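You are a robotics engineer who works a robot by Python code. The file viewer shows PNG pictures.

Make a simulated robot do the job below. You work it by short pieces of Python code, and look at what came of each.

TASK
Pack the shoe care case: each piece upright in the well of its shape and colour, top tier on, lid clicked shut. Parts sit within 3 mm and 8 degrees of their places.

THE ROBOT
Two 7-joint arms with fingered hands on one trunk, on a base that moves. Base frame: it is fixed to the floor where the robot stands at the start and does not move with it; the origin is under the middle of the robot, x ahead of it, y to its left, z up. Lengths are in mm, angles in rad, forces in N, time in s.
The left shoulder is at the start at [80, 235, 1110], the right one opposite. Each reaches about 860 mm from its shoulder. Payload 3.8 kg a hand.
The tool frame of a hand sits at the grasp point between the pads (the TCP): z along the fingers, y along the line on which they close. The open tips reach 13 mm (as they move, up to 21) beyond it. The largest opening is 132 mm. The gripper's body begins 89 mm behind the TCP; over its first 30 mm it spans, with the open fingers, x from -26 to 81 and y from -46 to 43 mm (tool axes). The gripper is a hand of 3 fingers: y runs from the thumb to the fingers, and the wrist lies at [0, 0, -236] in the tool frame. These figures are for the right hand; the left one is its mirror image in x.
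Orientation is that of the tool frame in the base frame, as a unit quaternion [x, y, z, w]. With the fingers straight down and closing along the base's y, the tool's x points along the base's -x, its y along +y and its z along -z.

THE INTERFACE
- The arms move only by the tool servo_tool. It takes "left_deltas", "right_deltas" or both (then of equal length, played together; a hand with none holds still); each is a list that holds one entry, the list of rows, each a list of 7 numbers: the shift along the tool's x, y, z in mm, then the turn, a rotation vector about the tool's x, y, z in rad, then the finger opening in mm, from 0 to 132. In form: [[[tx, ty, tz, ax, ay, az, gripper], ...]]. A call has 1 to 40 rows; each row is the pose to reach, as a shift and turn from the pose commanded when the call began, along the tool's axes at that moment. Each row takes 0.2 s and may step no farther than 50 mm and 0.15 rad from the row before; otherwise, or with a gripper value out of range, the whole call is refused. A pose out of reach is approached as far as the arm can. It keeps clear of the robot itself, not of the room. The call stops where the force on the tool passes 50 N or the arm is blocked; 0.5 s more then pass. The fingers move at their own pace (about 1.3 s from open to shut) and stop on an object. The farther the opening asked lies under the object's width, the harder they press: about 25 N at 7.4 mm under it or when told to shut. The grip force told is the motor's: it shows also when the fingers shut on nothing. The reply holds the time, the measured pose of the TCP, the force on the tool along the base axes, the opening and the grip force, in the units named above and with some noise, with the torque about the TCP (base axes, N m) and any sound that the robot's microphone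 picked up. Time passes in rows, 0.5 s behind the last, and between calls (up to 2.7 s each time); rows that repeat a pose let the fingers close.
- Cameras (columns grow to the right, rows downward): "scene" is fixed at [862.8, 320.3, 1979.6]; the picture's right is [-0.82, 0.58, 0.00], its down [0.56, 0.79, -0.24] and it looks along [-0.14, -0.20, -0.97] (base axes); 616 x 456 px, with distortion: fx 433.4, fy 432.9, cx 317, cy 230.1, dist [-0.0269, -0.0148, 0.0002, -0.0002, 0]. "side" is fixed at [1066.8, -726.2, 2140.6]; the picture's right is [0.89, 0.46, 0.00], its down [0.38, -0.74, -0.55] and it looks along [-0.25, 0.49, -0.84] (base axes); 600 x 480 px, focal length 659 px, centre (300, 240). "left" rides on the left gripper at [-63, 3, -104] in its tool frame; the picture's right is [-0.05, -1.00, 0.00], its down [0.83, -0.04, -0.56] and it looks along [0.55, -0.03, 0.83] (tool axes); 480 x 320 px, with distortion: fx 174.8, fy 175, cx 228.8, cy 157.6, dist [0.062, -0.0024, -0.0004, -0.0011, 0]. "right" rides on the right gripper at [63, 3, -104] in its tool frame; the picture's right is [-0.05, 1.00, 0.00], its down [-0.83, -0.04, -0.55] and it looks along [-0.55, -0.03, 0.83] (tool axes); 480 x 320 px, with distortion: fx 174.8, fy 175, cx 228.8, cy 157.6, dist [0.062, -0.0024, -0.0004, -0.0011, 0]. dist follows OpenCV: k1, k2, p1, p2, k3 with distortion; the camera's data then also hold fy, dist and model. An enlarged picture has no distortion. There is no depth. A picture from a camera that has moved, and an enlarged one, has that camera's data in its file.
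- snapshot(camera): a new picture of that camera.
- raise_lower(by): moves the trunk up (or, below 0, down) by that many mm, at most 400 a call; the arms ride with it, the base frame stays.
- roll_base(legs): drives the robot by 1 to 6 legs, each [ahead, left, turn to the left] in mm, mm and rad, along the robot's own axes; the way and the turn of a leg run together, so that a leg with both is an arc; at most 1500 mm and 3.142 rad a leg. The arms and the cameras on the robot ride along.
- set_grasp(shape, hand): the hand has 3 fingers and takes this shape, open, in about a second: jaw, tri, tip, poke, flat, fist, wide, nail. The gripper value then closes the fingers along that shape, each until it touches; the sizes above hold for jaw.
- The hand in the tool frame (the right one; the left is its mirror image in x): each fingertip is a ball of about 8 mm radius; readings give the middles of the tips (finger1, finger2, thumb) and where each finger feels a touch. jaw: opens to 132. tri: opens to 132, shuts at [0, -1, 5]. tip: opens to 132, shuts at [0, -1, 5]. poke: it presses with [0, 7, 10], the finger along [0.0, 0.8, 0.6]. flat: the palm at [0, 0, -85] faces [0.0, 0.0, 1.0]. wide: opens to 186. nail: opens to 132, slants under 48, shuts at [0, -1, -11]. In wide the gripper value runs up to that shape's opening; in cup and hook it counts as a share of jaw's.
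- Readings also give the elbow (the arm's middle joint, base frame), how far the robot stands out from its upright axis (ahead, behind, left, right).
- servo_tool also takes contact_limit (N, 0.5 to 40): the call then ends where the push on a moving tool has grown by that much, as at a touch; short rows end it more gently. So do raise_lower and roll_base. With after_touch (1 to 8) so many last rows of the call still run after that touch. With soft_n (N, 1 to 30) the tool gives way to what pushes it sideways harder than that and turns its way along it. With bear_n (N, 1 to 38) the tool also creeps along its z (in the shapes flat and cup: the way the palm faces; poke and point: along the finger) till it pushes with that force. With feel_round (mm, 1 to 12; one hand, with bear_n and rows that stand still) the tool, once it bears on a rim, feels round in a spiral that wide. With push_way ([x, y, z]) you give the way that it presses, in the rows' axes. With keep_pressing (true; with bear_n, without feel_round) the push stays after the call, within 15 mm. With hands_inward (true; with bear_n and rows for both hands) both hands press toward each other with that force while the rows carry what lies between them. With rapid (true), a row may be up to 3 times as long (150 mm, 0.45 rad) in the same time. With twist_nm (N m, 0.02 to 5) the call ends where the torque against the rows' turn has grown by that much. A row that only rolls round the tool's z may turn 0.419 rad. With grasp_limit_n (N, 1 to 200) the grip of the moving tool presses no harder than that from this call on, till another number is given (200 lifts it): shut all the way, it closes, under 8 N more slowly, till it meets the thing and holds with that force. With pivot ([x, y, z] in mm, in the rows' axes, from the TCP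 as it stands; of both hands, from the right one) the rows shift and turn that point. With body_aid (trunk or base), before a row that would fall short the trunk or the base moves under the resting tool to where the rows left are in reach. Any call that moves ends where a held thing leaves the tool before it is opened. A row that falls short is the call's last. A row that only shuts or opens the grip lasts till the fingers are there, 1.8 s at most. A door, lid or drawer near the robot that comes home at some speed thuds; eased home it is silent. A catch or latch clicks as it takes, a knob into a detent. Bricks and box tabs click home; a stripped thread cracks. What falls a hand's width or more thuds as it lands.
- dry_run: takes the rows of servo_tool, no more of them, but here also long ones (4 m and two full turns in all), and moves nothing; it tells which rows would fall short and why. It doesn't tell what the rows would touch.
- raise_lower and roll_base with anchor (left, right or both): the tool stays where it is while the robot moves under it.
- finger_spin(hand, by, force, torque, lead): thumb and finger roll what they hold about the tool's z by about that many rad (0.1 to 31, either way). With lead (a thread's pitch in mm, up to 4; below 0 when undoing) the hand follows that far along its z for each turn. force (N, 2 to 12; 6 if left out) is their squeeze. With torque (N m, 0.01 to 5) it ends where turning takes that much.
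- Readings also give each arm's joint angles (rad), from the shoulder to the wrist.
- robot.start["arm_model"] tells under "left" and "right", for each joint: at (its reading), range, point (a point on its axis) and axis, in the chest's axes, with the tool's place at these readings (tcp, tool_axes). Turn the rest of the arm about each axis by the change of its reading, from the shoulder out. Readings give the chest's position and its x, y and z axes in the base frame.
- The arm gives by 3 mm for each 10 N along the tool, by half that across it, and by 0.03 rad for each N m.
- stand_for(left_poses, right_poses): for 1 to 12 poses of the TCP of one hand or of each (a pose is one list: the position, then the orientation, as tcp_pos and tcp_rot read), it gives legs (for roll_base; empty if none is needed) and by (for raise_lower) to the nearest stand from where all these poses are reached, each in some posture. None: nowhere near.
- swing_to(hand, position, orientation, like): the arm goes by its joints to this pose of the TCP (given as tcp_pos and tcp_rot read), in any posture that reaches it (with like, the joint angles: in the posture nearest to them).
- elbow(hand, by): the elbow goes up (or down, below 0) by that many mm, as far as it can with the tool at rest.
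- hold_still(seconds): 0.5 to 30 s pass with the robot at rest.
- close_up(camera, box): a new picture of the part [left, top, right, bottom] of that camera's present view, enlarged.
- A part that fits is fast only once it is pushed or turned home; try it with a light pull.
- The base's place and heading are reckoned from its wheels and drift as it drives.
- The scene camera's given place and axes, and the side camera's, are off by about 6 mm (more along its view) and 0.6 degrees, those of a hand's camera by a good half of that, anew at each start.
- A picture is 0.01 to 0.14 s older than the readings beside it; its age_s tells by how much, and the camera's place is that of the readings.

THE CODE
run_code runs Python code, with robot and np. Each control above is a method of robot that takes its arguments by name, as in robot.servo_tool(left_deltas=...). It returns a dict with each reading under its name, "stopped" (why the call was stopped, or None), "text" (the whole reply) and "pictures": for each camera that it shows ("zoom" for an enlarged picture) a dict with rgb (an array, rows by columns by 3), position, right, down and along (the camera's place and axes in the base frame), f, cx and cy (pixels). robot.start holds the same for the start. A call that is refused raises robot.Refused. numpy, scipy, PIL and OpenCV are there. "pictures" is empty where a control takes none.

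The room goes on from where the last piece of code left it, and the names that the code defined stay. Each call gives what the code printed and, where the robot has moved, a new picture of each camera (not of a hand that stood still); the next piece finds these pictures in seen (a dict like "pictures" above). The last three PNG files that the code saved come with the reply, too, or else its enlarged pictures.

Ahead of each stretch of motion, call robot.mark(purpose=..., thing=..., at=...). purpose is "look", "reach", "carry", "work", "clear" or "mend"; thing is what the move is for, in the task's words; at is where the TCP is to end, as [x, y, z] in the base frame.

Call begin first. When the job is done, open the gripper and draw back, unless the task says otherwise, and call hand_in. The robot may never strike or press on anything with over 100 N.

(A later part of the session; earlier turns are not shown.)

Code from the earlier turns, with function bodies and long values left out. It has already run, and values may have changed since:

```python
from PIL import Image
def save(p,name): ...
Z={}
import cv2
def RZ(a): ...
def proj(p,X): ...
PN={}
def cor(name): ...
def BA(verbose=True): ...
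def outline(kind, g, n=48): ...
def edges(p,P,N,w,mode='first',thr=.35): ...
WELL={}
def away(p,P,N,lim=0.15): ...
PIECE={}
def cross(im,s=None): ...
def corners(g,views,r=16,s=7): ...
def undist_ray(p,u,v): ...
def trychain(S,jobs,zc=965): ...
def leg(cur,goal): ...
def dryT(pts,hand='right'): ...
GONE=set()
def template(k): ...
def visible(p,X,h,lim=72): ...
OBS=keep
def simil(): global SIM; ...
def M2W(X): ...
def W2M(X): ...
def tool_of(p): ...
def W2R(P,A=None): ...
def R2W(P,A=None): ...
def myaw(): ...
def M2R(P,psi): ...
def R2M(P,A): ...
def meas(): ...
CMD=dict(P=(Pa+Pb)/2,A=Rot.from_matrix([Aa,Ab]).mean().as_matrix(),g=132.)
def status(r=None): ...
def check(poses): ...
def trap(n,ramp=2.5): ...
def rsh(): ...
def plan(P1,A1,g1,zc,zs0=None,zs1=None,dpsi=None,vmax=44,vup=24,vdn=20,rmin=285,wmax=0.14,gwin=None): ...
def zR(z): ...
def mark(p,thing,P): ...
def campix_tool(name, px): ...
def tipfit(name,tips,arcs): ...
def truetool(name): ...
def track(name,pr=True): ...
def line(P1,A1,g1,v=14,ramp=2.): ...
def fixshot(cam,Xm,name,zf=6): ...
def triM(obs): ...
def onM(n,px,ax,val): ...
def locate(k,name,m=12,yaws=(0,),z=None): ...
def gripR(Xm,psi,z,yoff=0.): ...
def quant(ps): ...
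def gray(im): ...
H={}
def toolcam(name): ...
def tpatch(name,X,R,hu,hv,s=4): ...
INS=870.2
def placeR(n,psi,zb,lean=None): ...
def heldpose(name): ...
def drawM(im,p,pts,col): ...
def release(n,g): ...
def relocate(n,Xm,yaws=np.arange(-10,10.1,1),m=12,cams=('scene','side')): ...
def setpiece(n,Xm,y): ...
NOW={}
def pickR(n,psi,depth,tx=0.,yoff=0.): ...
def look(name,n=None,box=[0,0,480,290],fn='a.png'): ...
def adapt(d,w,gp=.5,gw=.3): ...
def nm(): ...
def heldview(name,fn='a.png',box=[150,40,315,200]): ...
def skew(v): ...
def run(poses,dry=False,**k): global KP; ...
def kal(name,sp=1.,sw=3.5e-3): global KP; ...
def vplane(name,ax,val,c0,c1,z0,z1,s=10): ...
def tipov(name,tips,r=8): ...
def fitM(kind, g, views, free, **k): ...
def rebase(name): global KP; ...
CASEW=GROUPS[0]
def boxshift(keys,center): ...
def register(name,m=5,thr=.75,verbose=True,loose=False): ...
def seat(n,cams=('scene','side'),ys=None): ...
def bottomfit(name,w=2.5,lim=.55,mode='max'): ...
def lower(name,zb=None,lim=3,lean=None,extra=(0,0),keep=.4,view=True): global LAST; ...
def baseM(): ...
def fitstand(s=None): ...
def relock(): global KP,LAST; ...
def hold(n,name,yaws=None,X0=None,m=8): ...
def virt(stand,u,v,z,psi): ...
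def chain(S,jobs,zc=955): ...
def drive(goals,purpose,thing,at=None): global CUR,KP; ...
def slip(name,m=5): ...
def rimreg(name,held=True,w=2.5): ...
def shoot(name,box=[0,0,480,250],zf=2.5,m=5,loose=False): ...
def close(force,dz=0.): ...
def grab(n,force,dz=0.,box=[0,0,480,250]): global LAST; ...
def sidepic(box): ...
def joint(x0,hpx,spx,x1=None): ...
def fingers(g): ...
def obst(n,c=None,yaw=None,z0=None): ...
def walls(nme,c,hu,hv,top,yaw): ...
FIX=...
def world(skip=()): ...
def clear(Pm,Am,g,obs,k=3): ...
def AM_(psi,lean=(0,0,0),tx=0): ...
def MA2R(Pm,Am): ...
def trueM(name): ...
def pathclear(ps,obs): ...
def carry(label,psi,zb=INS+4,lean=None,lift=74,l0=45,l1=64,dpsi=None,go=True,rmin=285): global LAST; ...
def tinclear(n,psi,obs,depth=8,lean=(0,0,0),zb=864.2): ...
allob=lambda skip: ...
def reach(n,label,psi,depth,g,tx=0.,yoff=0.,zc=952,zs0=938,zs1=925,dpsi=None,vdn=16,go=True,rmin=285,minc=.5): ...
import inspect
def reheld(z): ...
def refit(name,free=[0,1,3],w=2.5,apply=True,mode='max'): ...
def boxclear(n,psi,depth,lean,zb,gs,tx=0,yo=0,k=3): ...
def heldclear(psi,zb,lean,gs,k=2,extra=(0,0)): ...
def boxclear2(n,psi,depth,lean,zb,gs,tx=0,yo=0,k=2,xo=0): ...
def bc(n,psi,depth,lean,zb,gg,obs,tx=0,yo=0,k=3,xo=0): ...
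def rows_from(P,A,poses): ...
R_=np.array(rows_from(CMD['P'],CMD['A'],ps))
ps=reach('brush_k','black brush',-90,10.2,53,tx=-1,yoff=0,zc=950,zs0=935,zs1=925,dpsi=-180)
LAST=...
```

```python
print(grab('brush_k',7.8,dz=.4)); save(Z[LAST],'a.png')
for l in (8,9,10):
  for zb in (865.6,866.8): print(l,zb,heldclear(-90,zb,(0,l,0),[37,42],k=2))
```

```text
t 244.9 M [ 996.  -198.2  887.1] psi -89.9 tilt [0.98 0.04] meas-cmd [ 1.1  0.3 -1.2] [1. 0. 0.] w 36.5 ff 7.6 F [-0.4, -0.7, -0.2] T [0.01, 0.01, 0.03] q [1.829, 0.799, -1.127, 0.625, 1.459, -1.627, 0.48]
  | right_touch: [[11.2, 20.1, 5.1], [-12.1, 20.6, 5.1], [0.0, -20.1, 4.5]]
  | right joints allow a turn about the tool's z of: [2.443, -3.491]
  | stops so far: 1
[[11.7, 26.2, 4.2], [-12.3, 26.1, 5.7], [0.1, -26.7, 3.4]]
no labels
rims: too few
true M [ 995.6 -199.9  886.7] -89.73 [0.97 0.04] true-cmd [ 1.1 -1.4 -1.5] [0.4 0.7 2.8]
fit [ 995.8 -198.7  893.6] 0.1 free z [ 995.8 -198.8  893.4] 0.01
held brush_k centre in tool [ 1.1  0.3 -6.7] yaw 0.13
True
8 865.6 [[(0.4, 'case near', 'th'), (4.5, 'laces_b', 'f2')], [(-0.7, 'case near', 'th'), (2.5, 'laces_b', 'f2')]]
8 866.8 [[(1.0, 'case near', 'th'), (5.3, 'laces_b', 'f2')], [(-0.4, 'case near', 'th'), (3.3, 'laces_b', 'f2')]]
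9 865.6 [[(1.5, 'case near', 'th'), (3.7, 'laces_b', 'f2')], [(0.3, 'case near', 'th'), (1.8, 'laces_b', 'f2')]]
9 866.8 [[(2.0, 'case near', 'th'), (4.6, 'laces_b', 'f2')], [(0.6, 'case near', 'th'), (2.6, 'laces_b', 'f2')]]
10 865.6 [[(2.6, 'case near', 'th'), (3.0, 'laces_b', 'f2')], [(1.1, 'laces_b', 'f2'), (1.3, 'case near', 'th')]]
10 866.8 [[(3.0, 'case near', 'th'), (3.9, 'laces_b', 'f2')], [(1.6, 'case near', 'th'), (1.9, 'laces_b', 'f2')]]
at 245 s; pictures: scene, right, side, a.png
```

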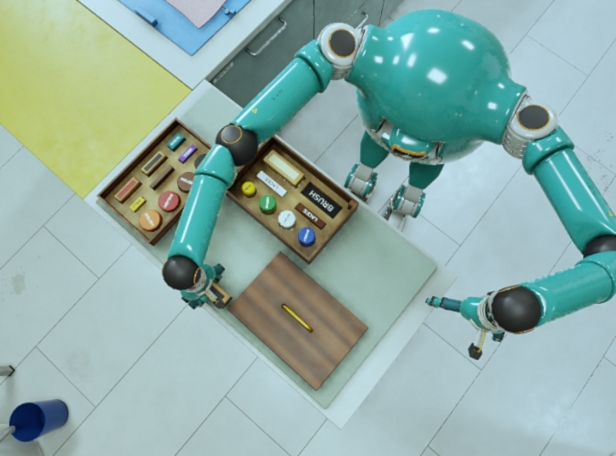

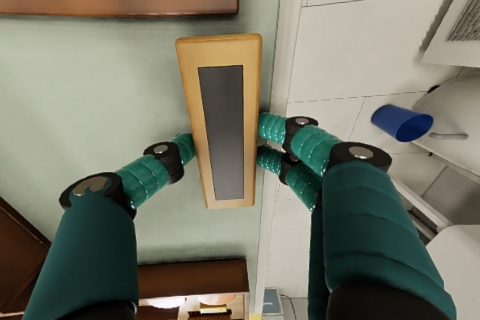

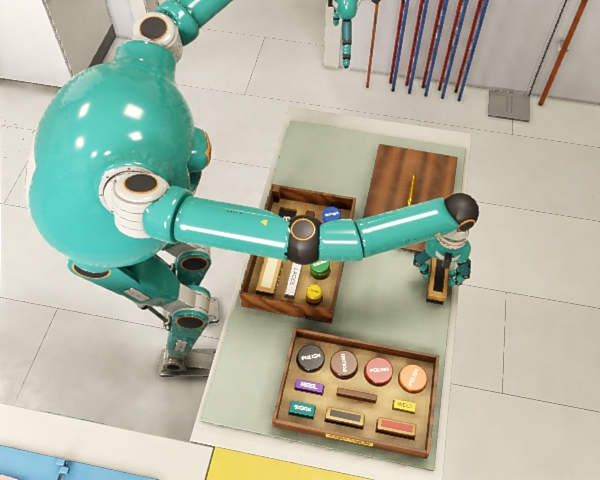

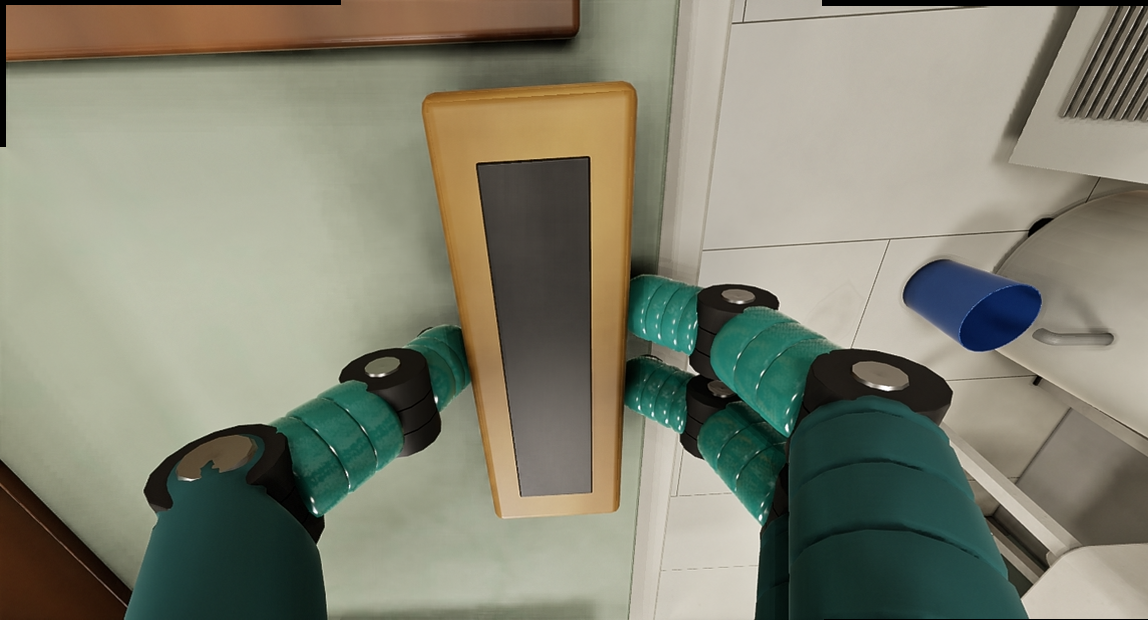

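```python
ps=carry('black brush',-90,zb=INS+6.8,lean=(0,8.8,0),lift=78,l0=35,l1=66)
```

```text
18 every row is in reach [(5.1, 'case near', 'th', 17), (20.3, 'mat', 'thnail', 0), (35.9, 'case far', 'f2nail', 9), (45.6, 'cream_w', 'f2nail', 10)]
t 249.0 M [ 634.  -140.   905.5] psi -89.8 tilt [-7.73  0.04] meas-cmd [ 0.3 -2.1 -0.3] [ 1. -1.  1.] w 36.0 ff 8.0 F [-0.8, 0.0, -0.1] T [-0.03, 0.02, 0.0] q [1.726, 1.199, -1.08, 2.253, 1.822, -1.602, 1.724]
  | right_touch: [[11.2, 19.6, 5.3], [-12.7, 20.5, 5.1], [0.1, -20.0, 4.1]]
  | right joints allow a turn about the tool's z of: [1.222, -4.712]
  | stops so far: 1
R88 labels 1 / 1 rms 0.29 pn [ 0.4  0.7 -0.7  0.4  0.   0.3]
rims: too few
true M [ 633.7 -138.3  905.8] -89.68 [-7.65  0.02] true-cmd [-0.4 -0.4  0. ] [ 0.9 -2.6  3.5]
slip: resid 0.01 yaw 0.04 shift in tool [0.38 0.11 0.  ]
underside minus well [-0.27  0.03] z 877.0 yaw 0.24 lean [8.61 0.01]
at 249 s; pictures: scene, right, side, a.png
```

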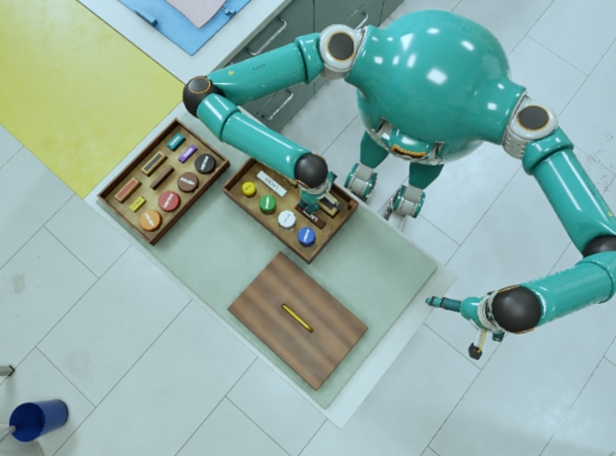

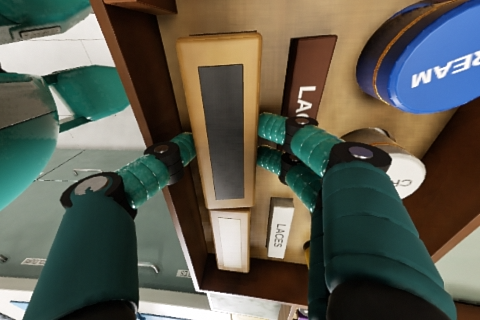

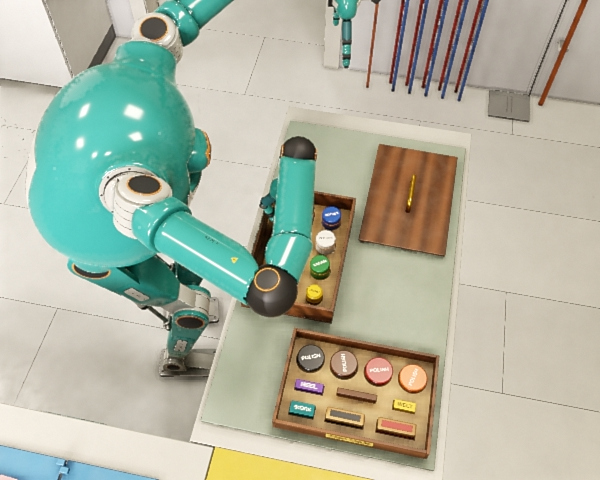

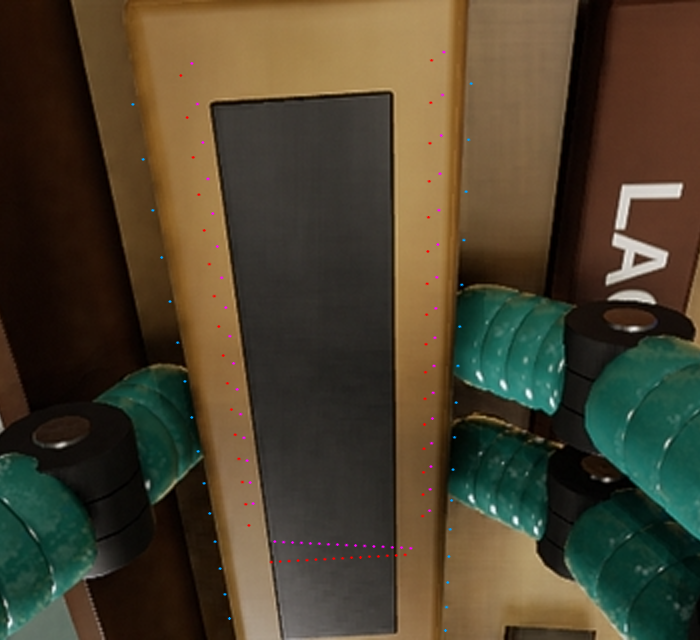

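```python
print(OBS[LAST]);print(type(CASEW),CASEW if len(str(CASEW))<900 else '')
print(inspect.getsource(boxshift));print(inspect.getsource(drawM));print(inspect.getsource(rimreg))
def overlay(name,polys,box=None,fn='a.png',sc=1):
    p=dict(cor(name));im=np.array(Z[name]['rgb'] if isinstance(Z[name],dict) else Z[name]).astype(np.uint8).copy()
    for X,c in polys: drawM(im,p,X,c)
    if box: im=im[box[1]:box[3],box[0]:box[2]]
    if sc!=1: im=cv2.resize(im,None,fx=sc,fy=sc,interpolation=cv2.INTER_CUBIC)
    Image.fromarray(im).save(fn)
polys=[(outline('r',WELL[n],160)[0],(255,0,255)) for n in('laces_b','laces_w','brush_c','brush_k')]+[(outline('c',WELL[n],60)[0],(255,0,255)) for n in('cream_b','cream_w')]
polys+=[(outline('r',[684.3,-198.8,915.3,.0012,94,144],300)[0],(0,255,0)),(outline('r',[684.3,-198.8,INS,.0012,94,144],300)[0],(0,255,255))]
overlay(LAST,polys)
```

```text
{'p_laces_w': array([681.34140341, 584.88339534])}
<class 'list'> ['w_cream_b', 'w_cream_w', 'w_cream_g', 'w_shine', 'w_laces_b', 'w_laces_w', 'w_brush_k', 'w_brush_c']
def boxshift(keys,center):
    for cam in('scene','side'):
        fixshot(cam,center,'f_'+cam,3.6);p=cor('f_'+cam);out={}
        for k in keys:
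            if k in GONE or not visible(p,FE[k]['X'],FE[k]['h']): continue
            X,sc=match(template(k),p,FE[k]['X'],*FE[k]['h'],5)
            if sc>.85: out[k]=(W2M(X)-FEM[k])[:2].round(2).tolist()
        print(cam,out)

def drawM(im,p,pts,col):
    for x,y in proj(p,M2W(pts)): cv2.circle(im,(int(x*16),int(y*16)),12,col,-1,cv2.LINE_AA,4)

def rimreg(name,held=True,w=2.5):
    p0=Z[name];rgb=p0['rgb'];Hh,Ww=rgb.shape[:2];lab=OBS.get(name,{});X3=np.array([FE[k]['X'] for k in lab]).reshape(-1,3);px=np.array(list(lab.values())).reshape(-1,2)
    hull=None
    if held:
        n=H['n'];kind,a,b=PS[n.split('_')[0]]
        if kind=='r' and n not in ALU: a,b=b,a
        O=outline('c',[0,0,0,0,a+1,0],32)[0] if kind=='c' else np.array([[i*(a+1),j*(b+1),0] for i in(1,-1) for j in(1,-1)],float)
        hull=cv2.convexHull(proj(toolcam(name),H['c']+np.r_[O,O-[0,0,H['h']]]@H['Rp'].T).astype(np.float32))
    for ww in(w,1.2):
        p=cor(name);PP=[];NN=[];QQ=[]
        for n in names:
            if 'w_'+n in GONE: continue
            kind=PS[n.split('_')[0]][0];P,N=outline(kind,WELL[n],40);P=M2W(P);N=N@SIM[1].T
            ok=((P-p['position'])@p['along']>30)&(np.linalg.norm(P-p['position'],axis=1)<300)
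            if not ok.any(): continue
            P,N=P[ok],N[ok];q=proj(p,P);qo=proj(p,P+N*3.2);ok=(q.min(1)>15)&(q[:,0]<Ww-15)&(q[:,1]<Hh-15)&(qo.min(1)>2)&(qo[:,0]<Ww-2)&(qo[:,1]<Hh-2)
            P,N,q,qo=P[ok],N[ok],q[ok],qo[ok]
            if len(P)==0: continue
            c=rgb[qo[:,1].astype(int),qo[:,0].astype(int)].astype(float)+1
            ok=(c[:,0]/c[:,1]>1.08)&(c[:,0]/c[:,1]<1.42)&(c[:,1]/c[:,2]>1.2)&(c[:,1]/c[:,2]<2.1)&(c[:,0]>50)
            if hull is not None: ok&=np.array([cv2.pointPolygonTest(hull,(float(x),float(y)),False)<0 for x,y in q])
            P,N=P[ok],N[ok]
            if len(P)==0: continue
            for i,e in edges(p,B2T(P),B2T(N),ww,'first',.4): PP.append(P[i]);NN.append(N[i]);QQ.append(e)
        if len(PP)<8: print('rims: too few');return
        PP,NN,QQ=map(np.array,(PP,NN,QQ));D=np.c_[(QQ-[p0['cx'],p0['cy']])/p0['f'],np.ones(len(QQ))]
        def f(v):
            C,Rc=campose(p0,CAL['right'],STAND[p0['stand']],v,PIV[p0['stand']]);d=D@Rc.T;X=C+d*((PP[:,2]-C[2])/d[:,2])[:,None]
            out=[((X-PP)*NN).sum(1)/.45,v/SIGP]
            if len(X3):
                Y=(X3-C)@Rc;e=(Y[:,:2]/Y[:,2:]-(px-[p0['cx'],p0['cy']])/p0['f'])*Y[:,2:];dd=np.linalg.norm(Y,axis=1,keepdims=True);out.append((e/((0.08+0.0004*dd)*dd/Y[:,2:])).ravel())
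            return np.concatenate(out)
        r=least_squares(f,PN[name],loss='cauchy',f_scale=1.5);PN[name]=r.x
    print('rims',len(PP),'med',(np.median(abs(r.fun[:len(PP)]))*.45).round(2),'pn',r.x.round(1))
at 249 s; pictures: a.png
```

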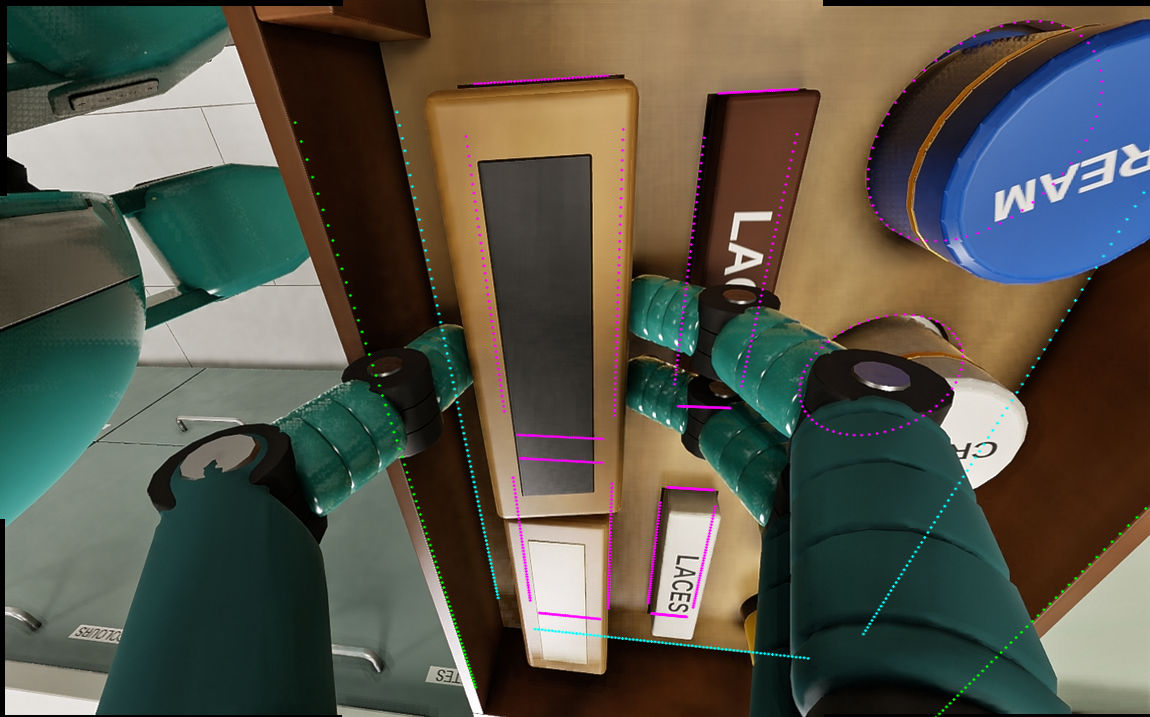

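```python
def rimreg2(name,use):
    G=set(GONE)
    for n in use: GONE.discard('w_'+n)
    try: rimreg(name)
    finally: GONE.update(G)
pn0=PN[LAST].copy();rimreg2(LAST,['laces_b','cream_b']);b=heldpose(LAST)
if np.abs(PN[LAST]-pn0)[:3].max()<1.5:
    r=lower(LAST,866.0,3,lean=(0,8.8,0),extra=(-.1,0),keep=.6,view=False);rimreg2(LAST,['laces_b','cream_b']);heldpose(LAST)
    Pw,Aw=truetool(LAST);print([clear(W2M(Pw),RZ(-myaw())@Aw,gg,world([H['n']]),2) for gg in(36,42)])
    overlay(LAST,polys)
```

```text
rims 34 med 0.05 pn [ 0.5  1.3 -0.5  0.2 -0.  -0.6]
underside minus well [-0.04  0.03] z 876.9 yaw 0.2 lean [8.61 0.01]
underside minus well [-0.04  0.03] z 876.9 yaw 0.2 lean [8.61 0.01]
move [ -0.1  -0.2 -10.8] [-0.  0. -0.]
t 250.3 M [ 635.2 -138.8  895.6] psi -89.8 tilt [-7.73  0.04] meas-cmd [ 1.3 -0.3  0.7] [ 0. -1.  0.] w 36.0 ff 8.0 F [-0.1, -0.2, -0.1] T [-0.02, -0.01, 0.03] q [1.707, 1.197, -1.091, 2.257, 1.796, -1.59, 1.721]
  | right_touch: [[11.9, 19.7, 5.2], [-12.2, 19.9, 4.9], [-0.1, -19.8, 3.5]]
  | right joints allow a turn about the tool's z of: [1.222, -4.712]
  | stops so far: 1
no labels
rims: too few
true M [ 634.9 -138.3  895.8] -89.81 [-7.74  0.02] true-cmd [0.9 0.1 0.9] [ 0.1 -1.1  1. ]
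slip: resid 0.0 yaw -0.16 shift in tool [-0.   -0.03 -0.  ]
underside minus well [0.85 0.06] z 867.0 yaw 0.11 lean [8.7  0.02]
rims 32 med 0.05 pn [ 0.  -0.2 -0.1 -0.1 -0.   0.2]
underside minus well [ 0.84 -0.17] z 866.9 yaw 0.12 lean [8.7  0.03]
[[(2.7, 'case near', 'th'), (4.7, 'laces_b', 'f2')], [(1.1, 'case near', 'th'), (2.3, 'laces_b', 'f2')]]
at 250 s; pictures: scene, right, side, a.png
```

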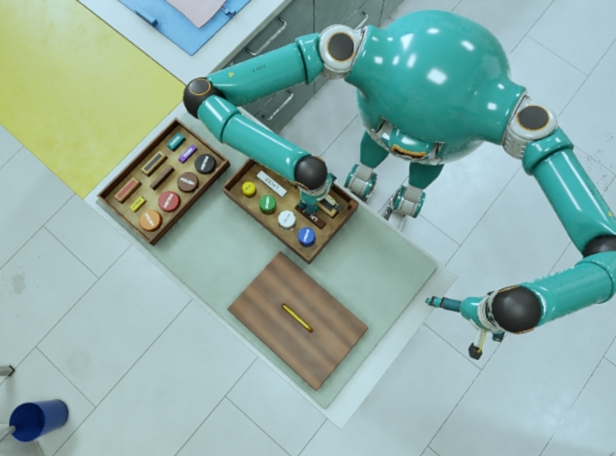

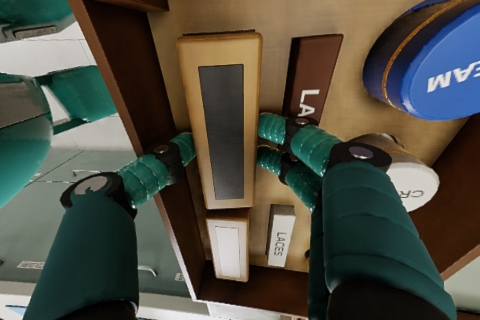

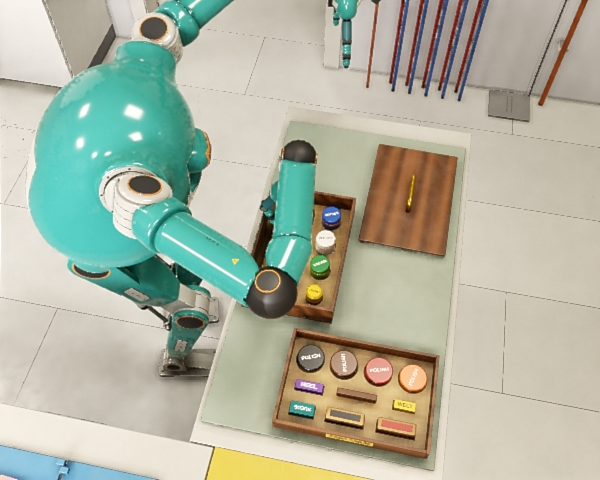

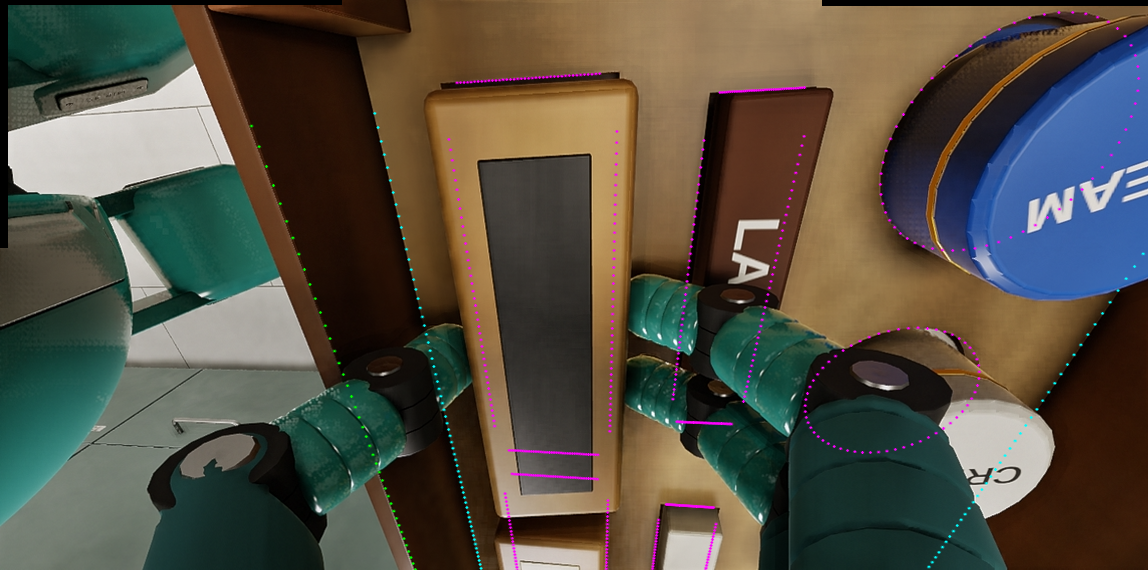

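```python
kal(LAST);release('black brush',42.5);GONE.add('w_brush_k')
LAST=nm();shoot(LAST,box=[0,0,480,230],zf=2.5);rimreg2(LAST,['laces_b','cream_b']);track(LAST);kal(LAST)
def boxedges(c,h,yaw,step=2.):
    out=[]
    for ax in range(3):
        o=[i for i in range(3) if i!=ax]
        for s1 in(-1,1):
            for s2 in(-1,1):
                t=np.linspace(-h[ax],h[ax],max(2,int(2*h[ax]/step)));X=np.zeros((len(t),3));X[:,ax]=t;X[:,o[0]]=s1*h[o[0]];X[:,o[1]]=s2*h[o[1]];out.append(X)
    return np.concatenate(out)@RZ(yaw).T+c
HB=boxedges([862,-503.8,884.1],[40,6,13.9],.004)
ims=[]
for nme in('R55','R60','R70','R75'):
    p=dict(cor(nme));im=np.array(Z[nme]['rgb']).astype(np.uint8).copy();q=proj(p,M2W(HB));c=(q.min(0)+q.max(0))/2
    im=cv2.resize(im,None,fx=2,fy=2,interpolation=cv2.INTER_CUBIC);p.update(f=2*p['f'],cx=2*p['cx']+.5,cy=2*p['cy']+.5);drawM(im,p,HB,(0,255,0))
    x0=int(np.clip(2*c[0]-350,0,im.shape[1]-700));y0=int(np.clip(2*c[1]-250,0,im.shape[0]-500));ims.append(im[y0:y0+500,x0:x0+700])
Image.fromarray(np.vstack([np.hstack(ims[:2]),np.hstack(ims[2:])])).save('b.png');save(Z[LAST],'a.png')
```

```text
t 251.1 M [ 635.1 -138.8  895.7] psi -89.8 tilt [-7.73  0.04] meas-cmd [ 1.1 -0.3  0.7] [ 0. -1.  0.] w 41.3 ff 0.0 F [-0.6, -0.1, -0.4] T [-0.01, 0.01, 0.02] q [1.707, 1.197, -1.091, 2.257, 1.796, -1.59, 1.721]
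  | right_mean force: [0.31, 0.17, -0.23]
  | right joints allow a turn about the tool's z of: [1.222, -4.712]
  | stops so far: 1
no labels
rims: too few
rims 32 med 0.05 pn [ 0.  -0.2 -0.4  0.  -0.   0. ]
true M [ 634.9 -138.5  895.6] -89.79 [-7.75  0.02] true-cmd [ 0.8 -0.1  0.6] [ 0.1 -0.9  1.4]
at 251 s; pictures: scene, right, side, b.png, a.png
```

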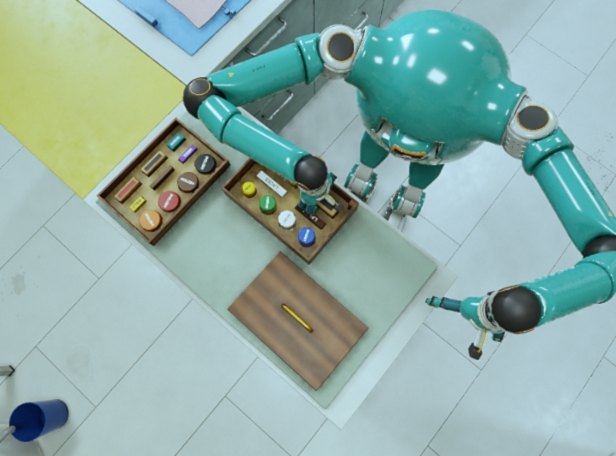

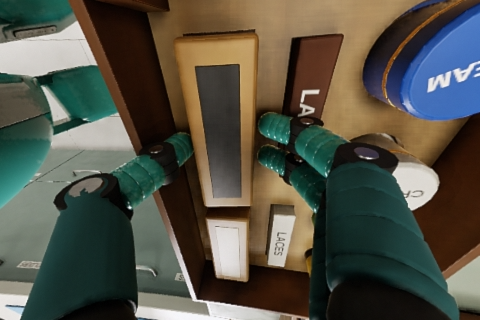

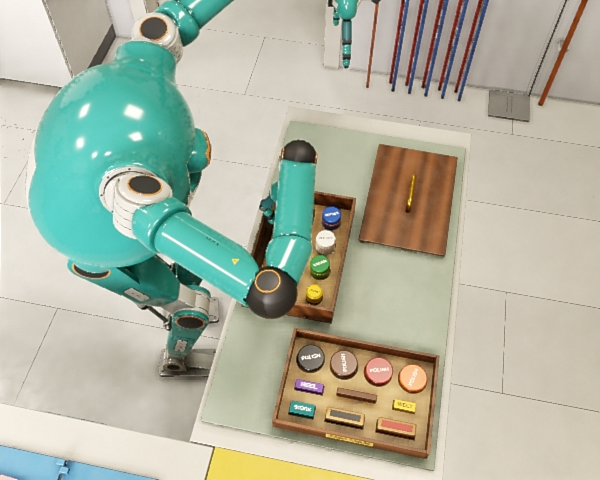

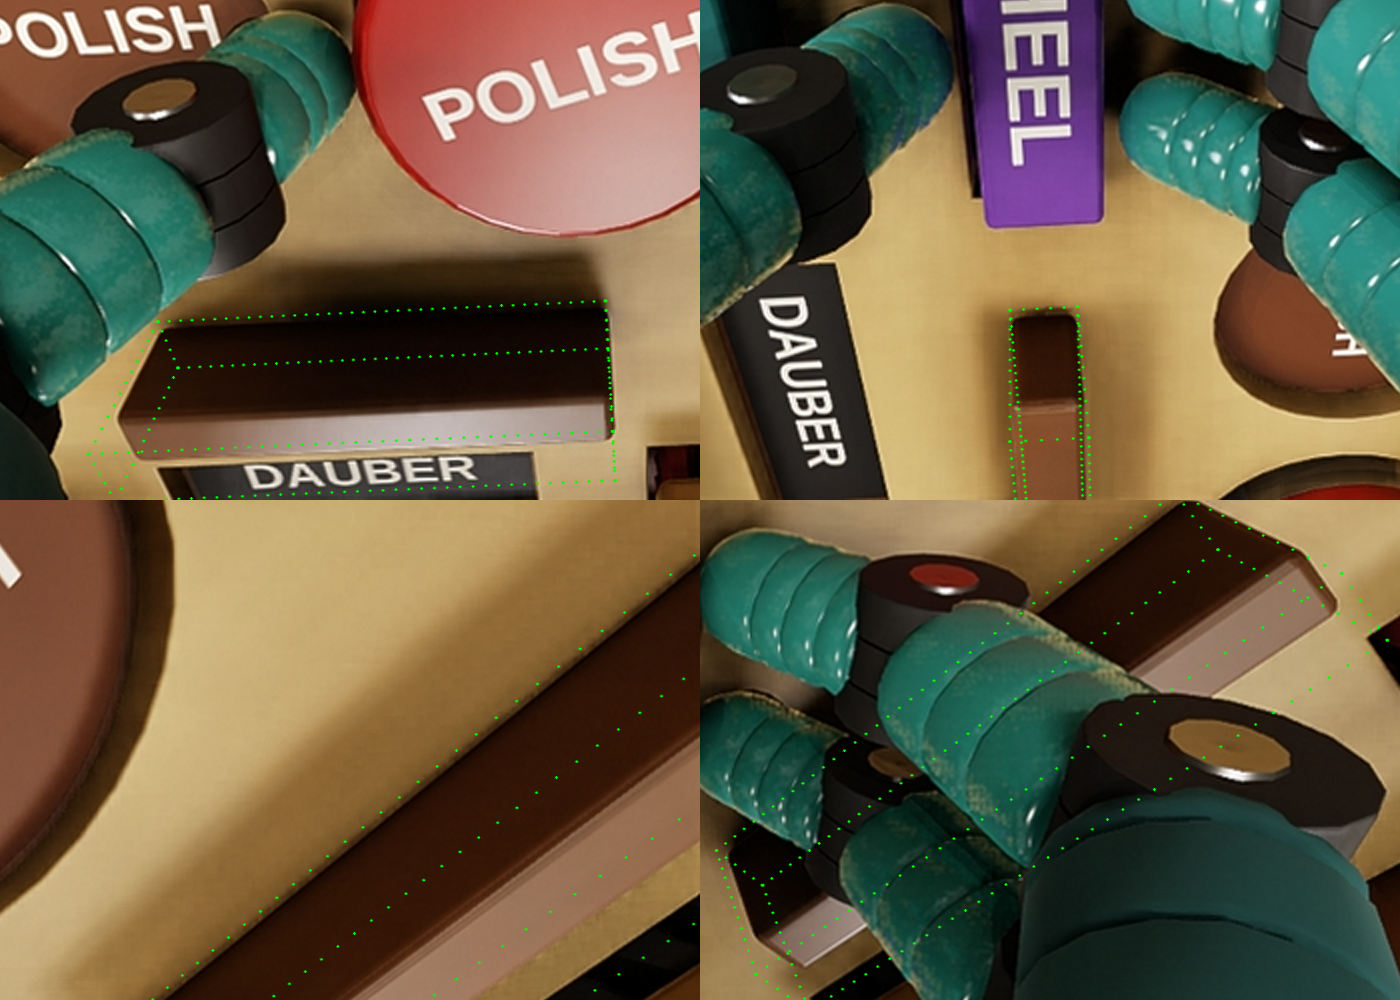

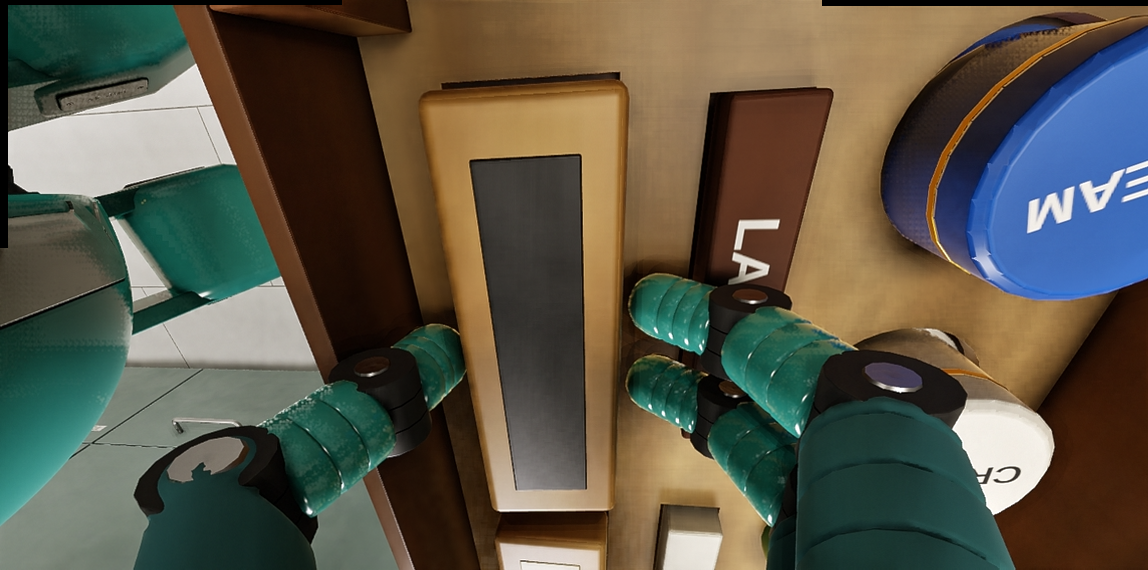

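```python
def hview(HB,names_=('R55','R60','R70','R75'),fn='b.png'):
    ims=[]
    for nme in names_:
        p=dict(cor(nme));im=np.array(Z[nme]['rgb']).astype(np.uint8).copy();q=proj(p,M2W(HB));c=(q.min(0)+q.max(0))/2
        im=cv2.resize(im,None,fx=2,fy=2,interpolation=cv2.INTER_CUBIC);p.update(f=2*p['f'],cx=2*p['cx']+.5,cy=2*p['cy']+.5);drawM(im,p,HB,(0,255,0))
        x0=int(np.clip(2*c[0]-350,0,im.shape[1]-700));y0=int(np.clip(2*c[1]-250,0,im.shape[0]-500));ims.append(im[y0:y0+500,x0:x0+700])
    Image.fromarray(np.vstack([np.hstack(ims[:2]),np.hstack(ims[2:])])).save(fn)
HB=boxedges([862.3,-504.1,(870.2+891)/2],[39.7,5.8,(891-870.2)/2],.004);hview(HB,('R55','R60','R65','R75'))
```

```text
at 251 s; pictures: b.png
```

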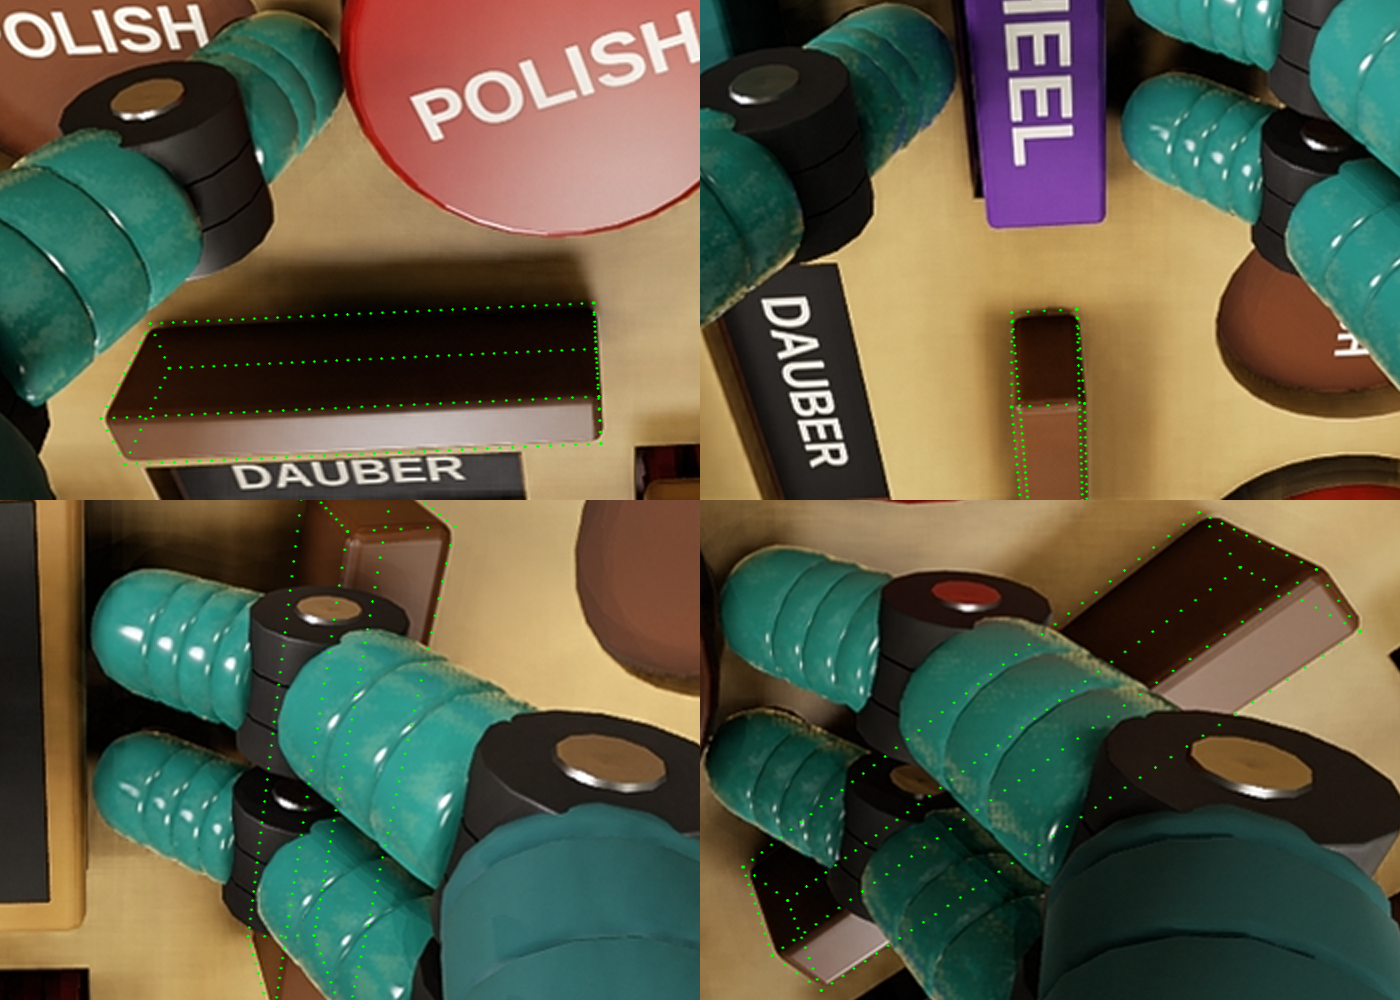

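```python
for i,o in enumerate(FIX):
    if o[0]=='handle': FIX[i]=('handle','r',np.array([862.3,-504.1,880.3]),np.array([40.,6.,10.3]),.004)
print([(o[0],o[2].round(1).tolist(),np.round(o[3],1).tolist()) for o in FIX])
def crop(nme,X,polys,w=700,h=500,sc=3):
    p=dict(cor(nme));im=np.array(Z[nme]['rgb']).astype(np.uint8).copy();im=(255*(im/255.)**.55).astype(np.uint8);c=proj(p,M2W(np.array(X,float)))
    im=cv2.resize(im,None,fx=sc,fy=sc,interpolation=cv2.INTER_CUBIC);p.update(f=sc*p['f'],cx=sc*p['cx']+(sc-1)/2,cy=sc*p['cy']+(sc-1)/2)
    for Xs,col in polys:
        Xs=np.array(Xs);ok=(M2W(Xs)-p['position'])@p['along']>10;drawM(im,p,Xs[ok],col)
    x0=int(np.clip(sc*c[0]-w/2,0,im.shape[1]-w));y0=int(np.clip(sc*c[1]-h/2,0,im.shape[0]-h));return im[y0:y0+h,x0:x0+w]
def rect(c,h,yaw,z,step=4.): return boxedges([c[0],c[1],z],[h[0],h[1],0],yaw,step)
TC=np.array([862.2,-494.0]);TY=.004
pl=[(rect(TC,(150,100),TY,z),c) for z,c in((857.7,(255,0,0)),(863.7,(0,255,0)),(899.5,(0,255,255)))]
LC=np.array([908,18.3]);LY=np.radians(-.74)
pl2=[(rect(LC,(100,150),LY,z),c) for z,c in((857.7,(255,0,0)),(863.7,(0,255,0)),(868.5,(0,255,255)))]
ims=[crop('R76',[1005,-394,870],pl),crop('R86',[1005,-394,870],pl),crop('R61',[808,-110,863],pl2),crop('R66',[808,-125,863],pl2)]
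Image.fromarray(np.vstack([np.hstack(ims[:2]),np.hstack(ims[2:])])).save('b.png')
```

```text
[('case far', [781.3, -198.7, 886.5], [3.0, 150.0, 28.8]), ('case near', [587.3, -198.9, 886.5], [3.0, 150.0, 28.8]), ('case left', [684.1, -51.8, 886.5], [100.0, 3.0, 28.8]), ('case right', [684.5, -345.8, 886.5], [100.0, 3.0, 28.8]), ('case insert', [684.3, -198.8, 864.0], [97.0, 147.0, 6.2]), ('tier far', [1009.2, -493.4, 878.6], [3.0, 100.0, 20.9]), ('tier near', [715.2, -494.6, 878.6], [3.0, 100.0, 20.9]), ('tier left', [861.8, -397.0, 878.6], [150.0, 3.0, 20.9]), ('tier right', [862.6, -591.0, 878.6], [150.0, 3.0, 20.9]), ('tier insert', [862.2, -494.0, 864.0], [147.0, 97.0, 6.2]), ('mat', [800.0, -200.0, 852.7], [300.0, 500.0, 5.0]), ('handle', [862.3, -504.1, 880.3], [40.0, 6.0, 10.3])]
at 251 s; pictures: b.png
```

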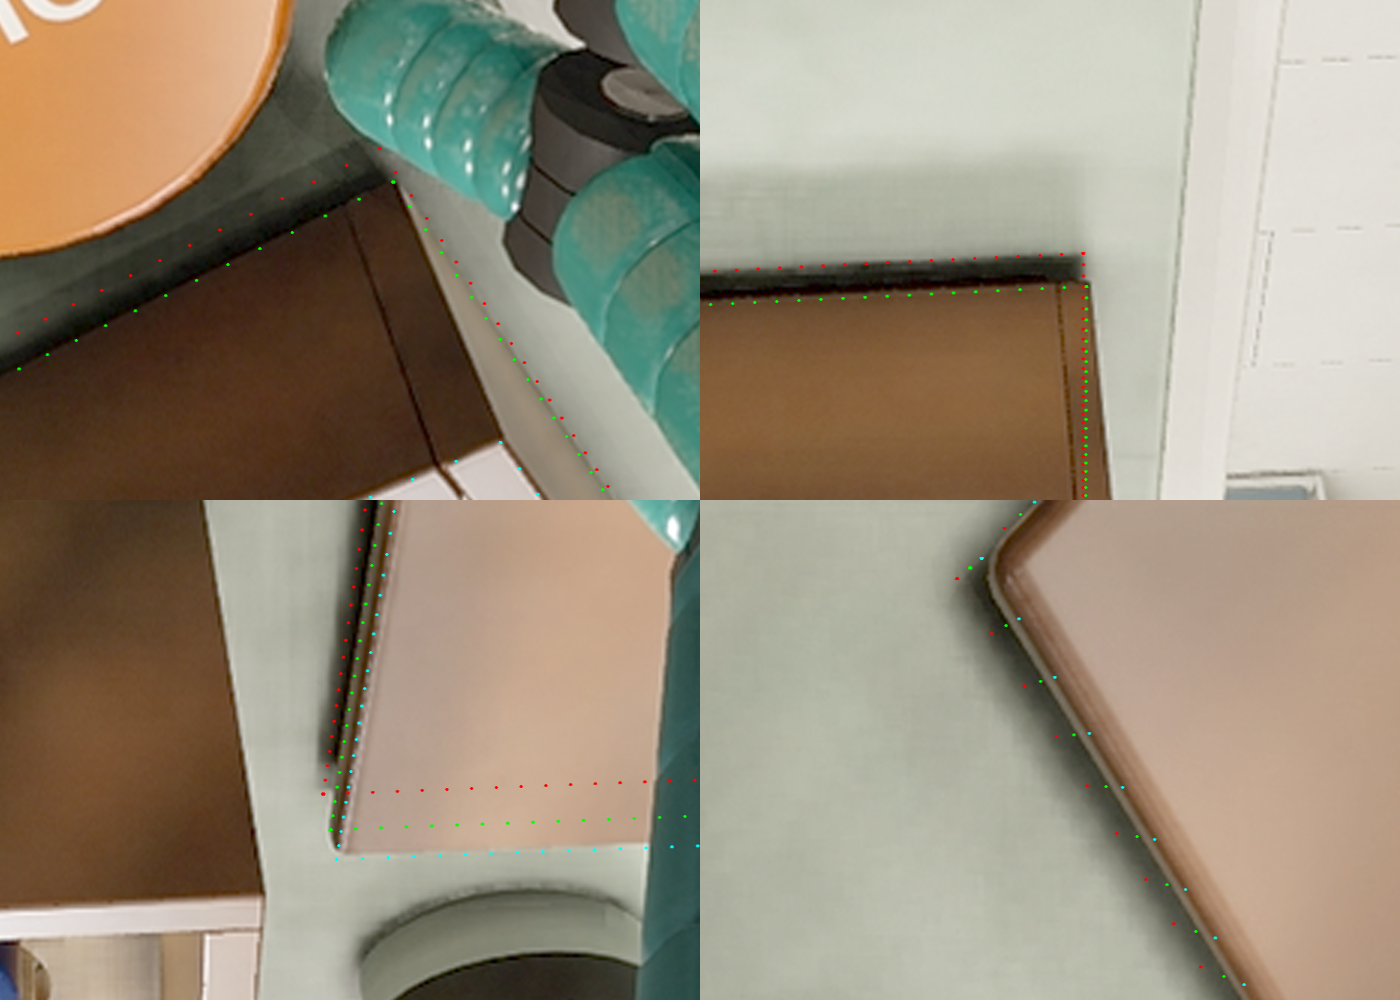

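```python
HC=np.array([862.3,-504.1]);HT=890.6
obs=[o for o in world() if o[0] not in('handle','mat')]
for z in (884.5,886):
  for g in (22,26,30):
    print(z,g,clear([HC[0],HC[1]-1.0,z],AM_(.23,tx=-1),g,obs,3),clear([HC[0],HC[1]-1.0,z],AM_(.23,tx=-1),g,[o for o in FIX if o[0]=='handle'],1))
P1,A1=MA2R(np.array([HC[0],HC[1]-1.0,884.6]),AM_(.23,tx=-1))
ps=quant(plan(P1,A1,25,zR(952),zs0=zR(938),zs1=zR(920),vdn=15));print(len(ps),run(ps,dry=True),pathclear(ps,[o for o in world() if o[0]!='brush_k']))
P2,A2=MA2R(np.array([674.2,-198.8,884.6+52]),AM_(-89.9))
print(run([(CMD['P']+[0,0,55],CMD['A'],40.),(P1+[0,0,60],A1,25.),(P1,A1,25.),(P1+[0,0,85],A1,0.),(P2+[0,0,33],A2,0.),(P2,A2,0.)],dry=True))
r=robot.snapshot(camera='left');Image.fromarray(np.array(r['pictures']['left']['rgb']).astype(np.uint8)).resize((960,640)).save('b.png')
```

```text
884.5 22 [(1.2, 'dauber_k', 'th'), (1.2, 'tier insert', 'thnail'), (6.3, 'polish_b', 'f1')] [(4.6, 'handle', 'f1')]
884.5 26 [(-0.4, 'dauber_k', 'th'), (1.2, 'tier insert', 'thnail'), (5.1, 'polish_b', 'f1')] [(6.7, 'handle', 'f1')]
884.5 30 [(-1.9, 'dauber_k', 'th'), (1.1, 'tier insert', 'thnail'), (3.9, 'polish_b', 'f1')] [(8.7, 'handle', 'f1')]
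886 22 [(1.9, 'dauber_k', 'th'), (2.7, 'tier insert', 'thnail'), (7.1, 'polish_b', 'f1')] [(4.6, 'handle', 'f1')]
886 26 [(0.4, 'dauber_k', 'th'), (2.7, 'tier insert', 'thnail'), (5.8, 'polish_b', 'f1')] [(6.7, 'handle', 'f1')]
886 30 [(-1.2, 'dauber_k', 'th'), (2.6, 'tier insert', 'thnail'), (4.6, 'polish_b', 'f1')] [(8.7, 'handle', 'f1')]
21 every row is in reach [(0.0, 'dauber_k', 'th', 20), (0.8, 'case near', 'th', 0), (22.6, 'case far', 'f2nail', 9), (30.5, 'handle', 'thnail', 16)]
every row is in reach
at 251 s; pictures: scene, side, b.png
```

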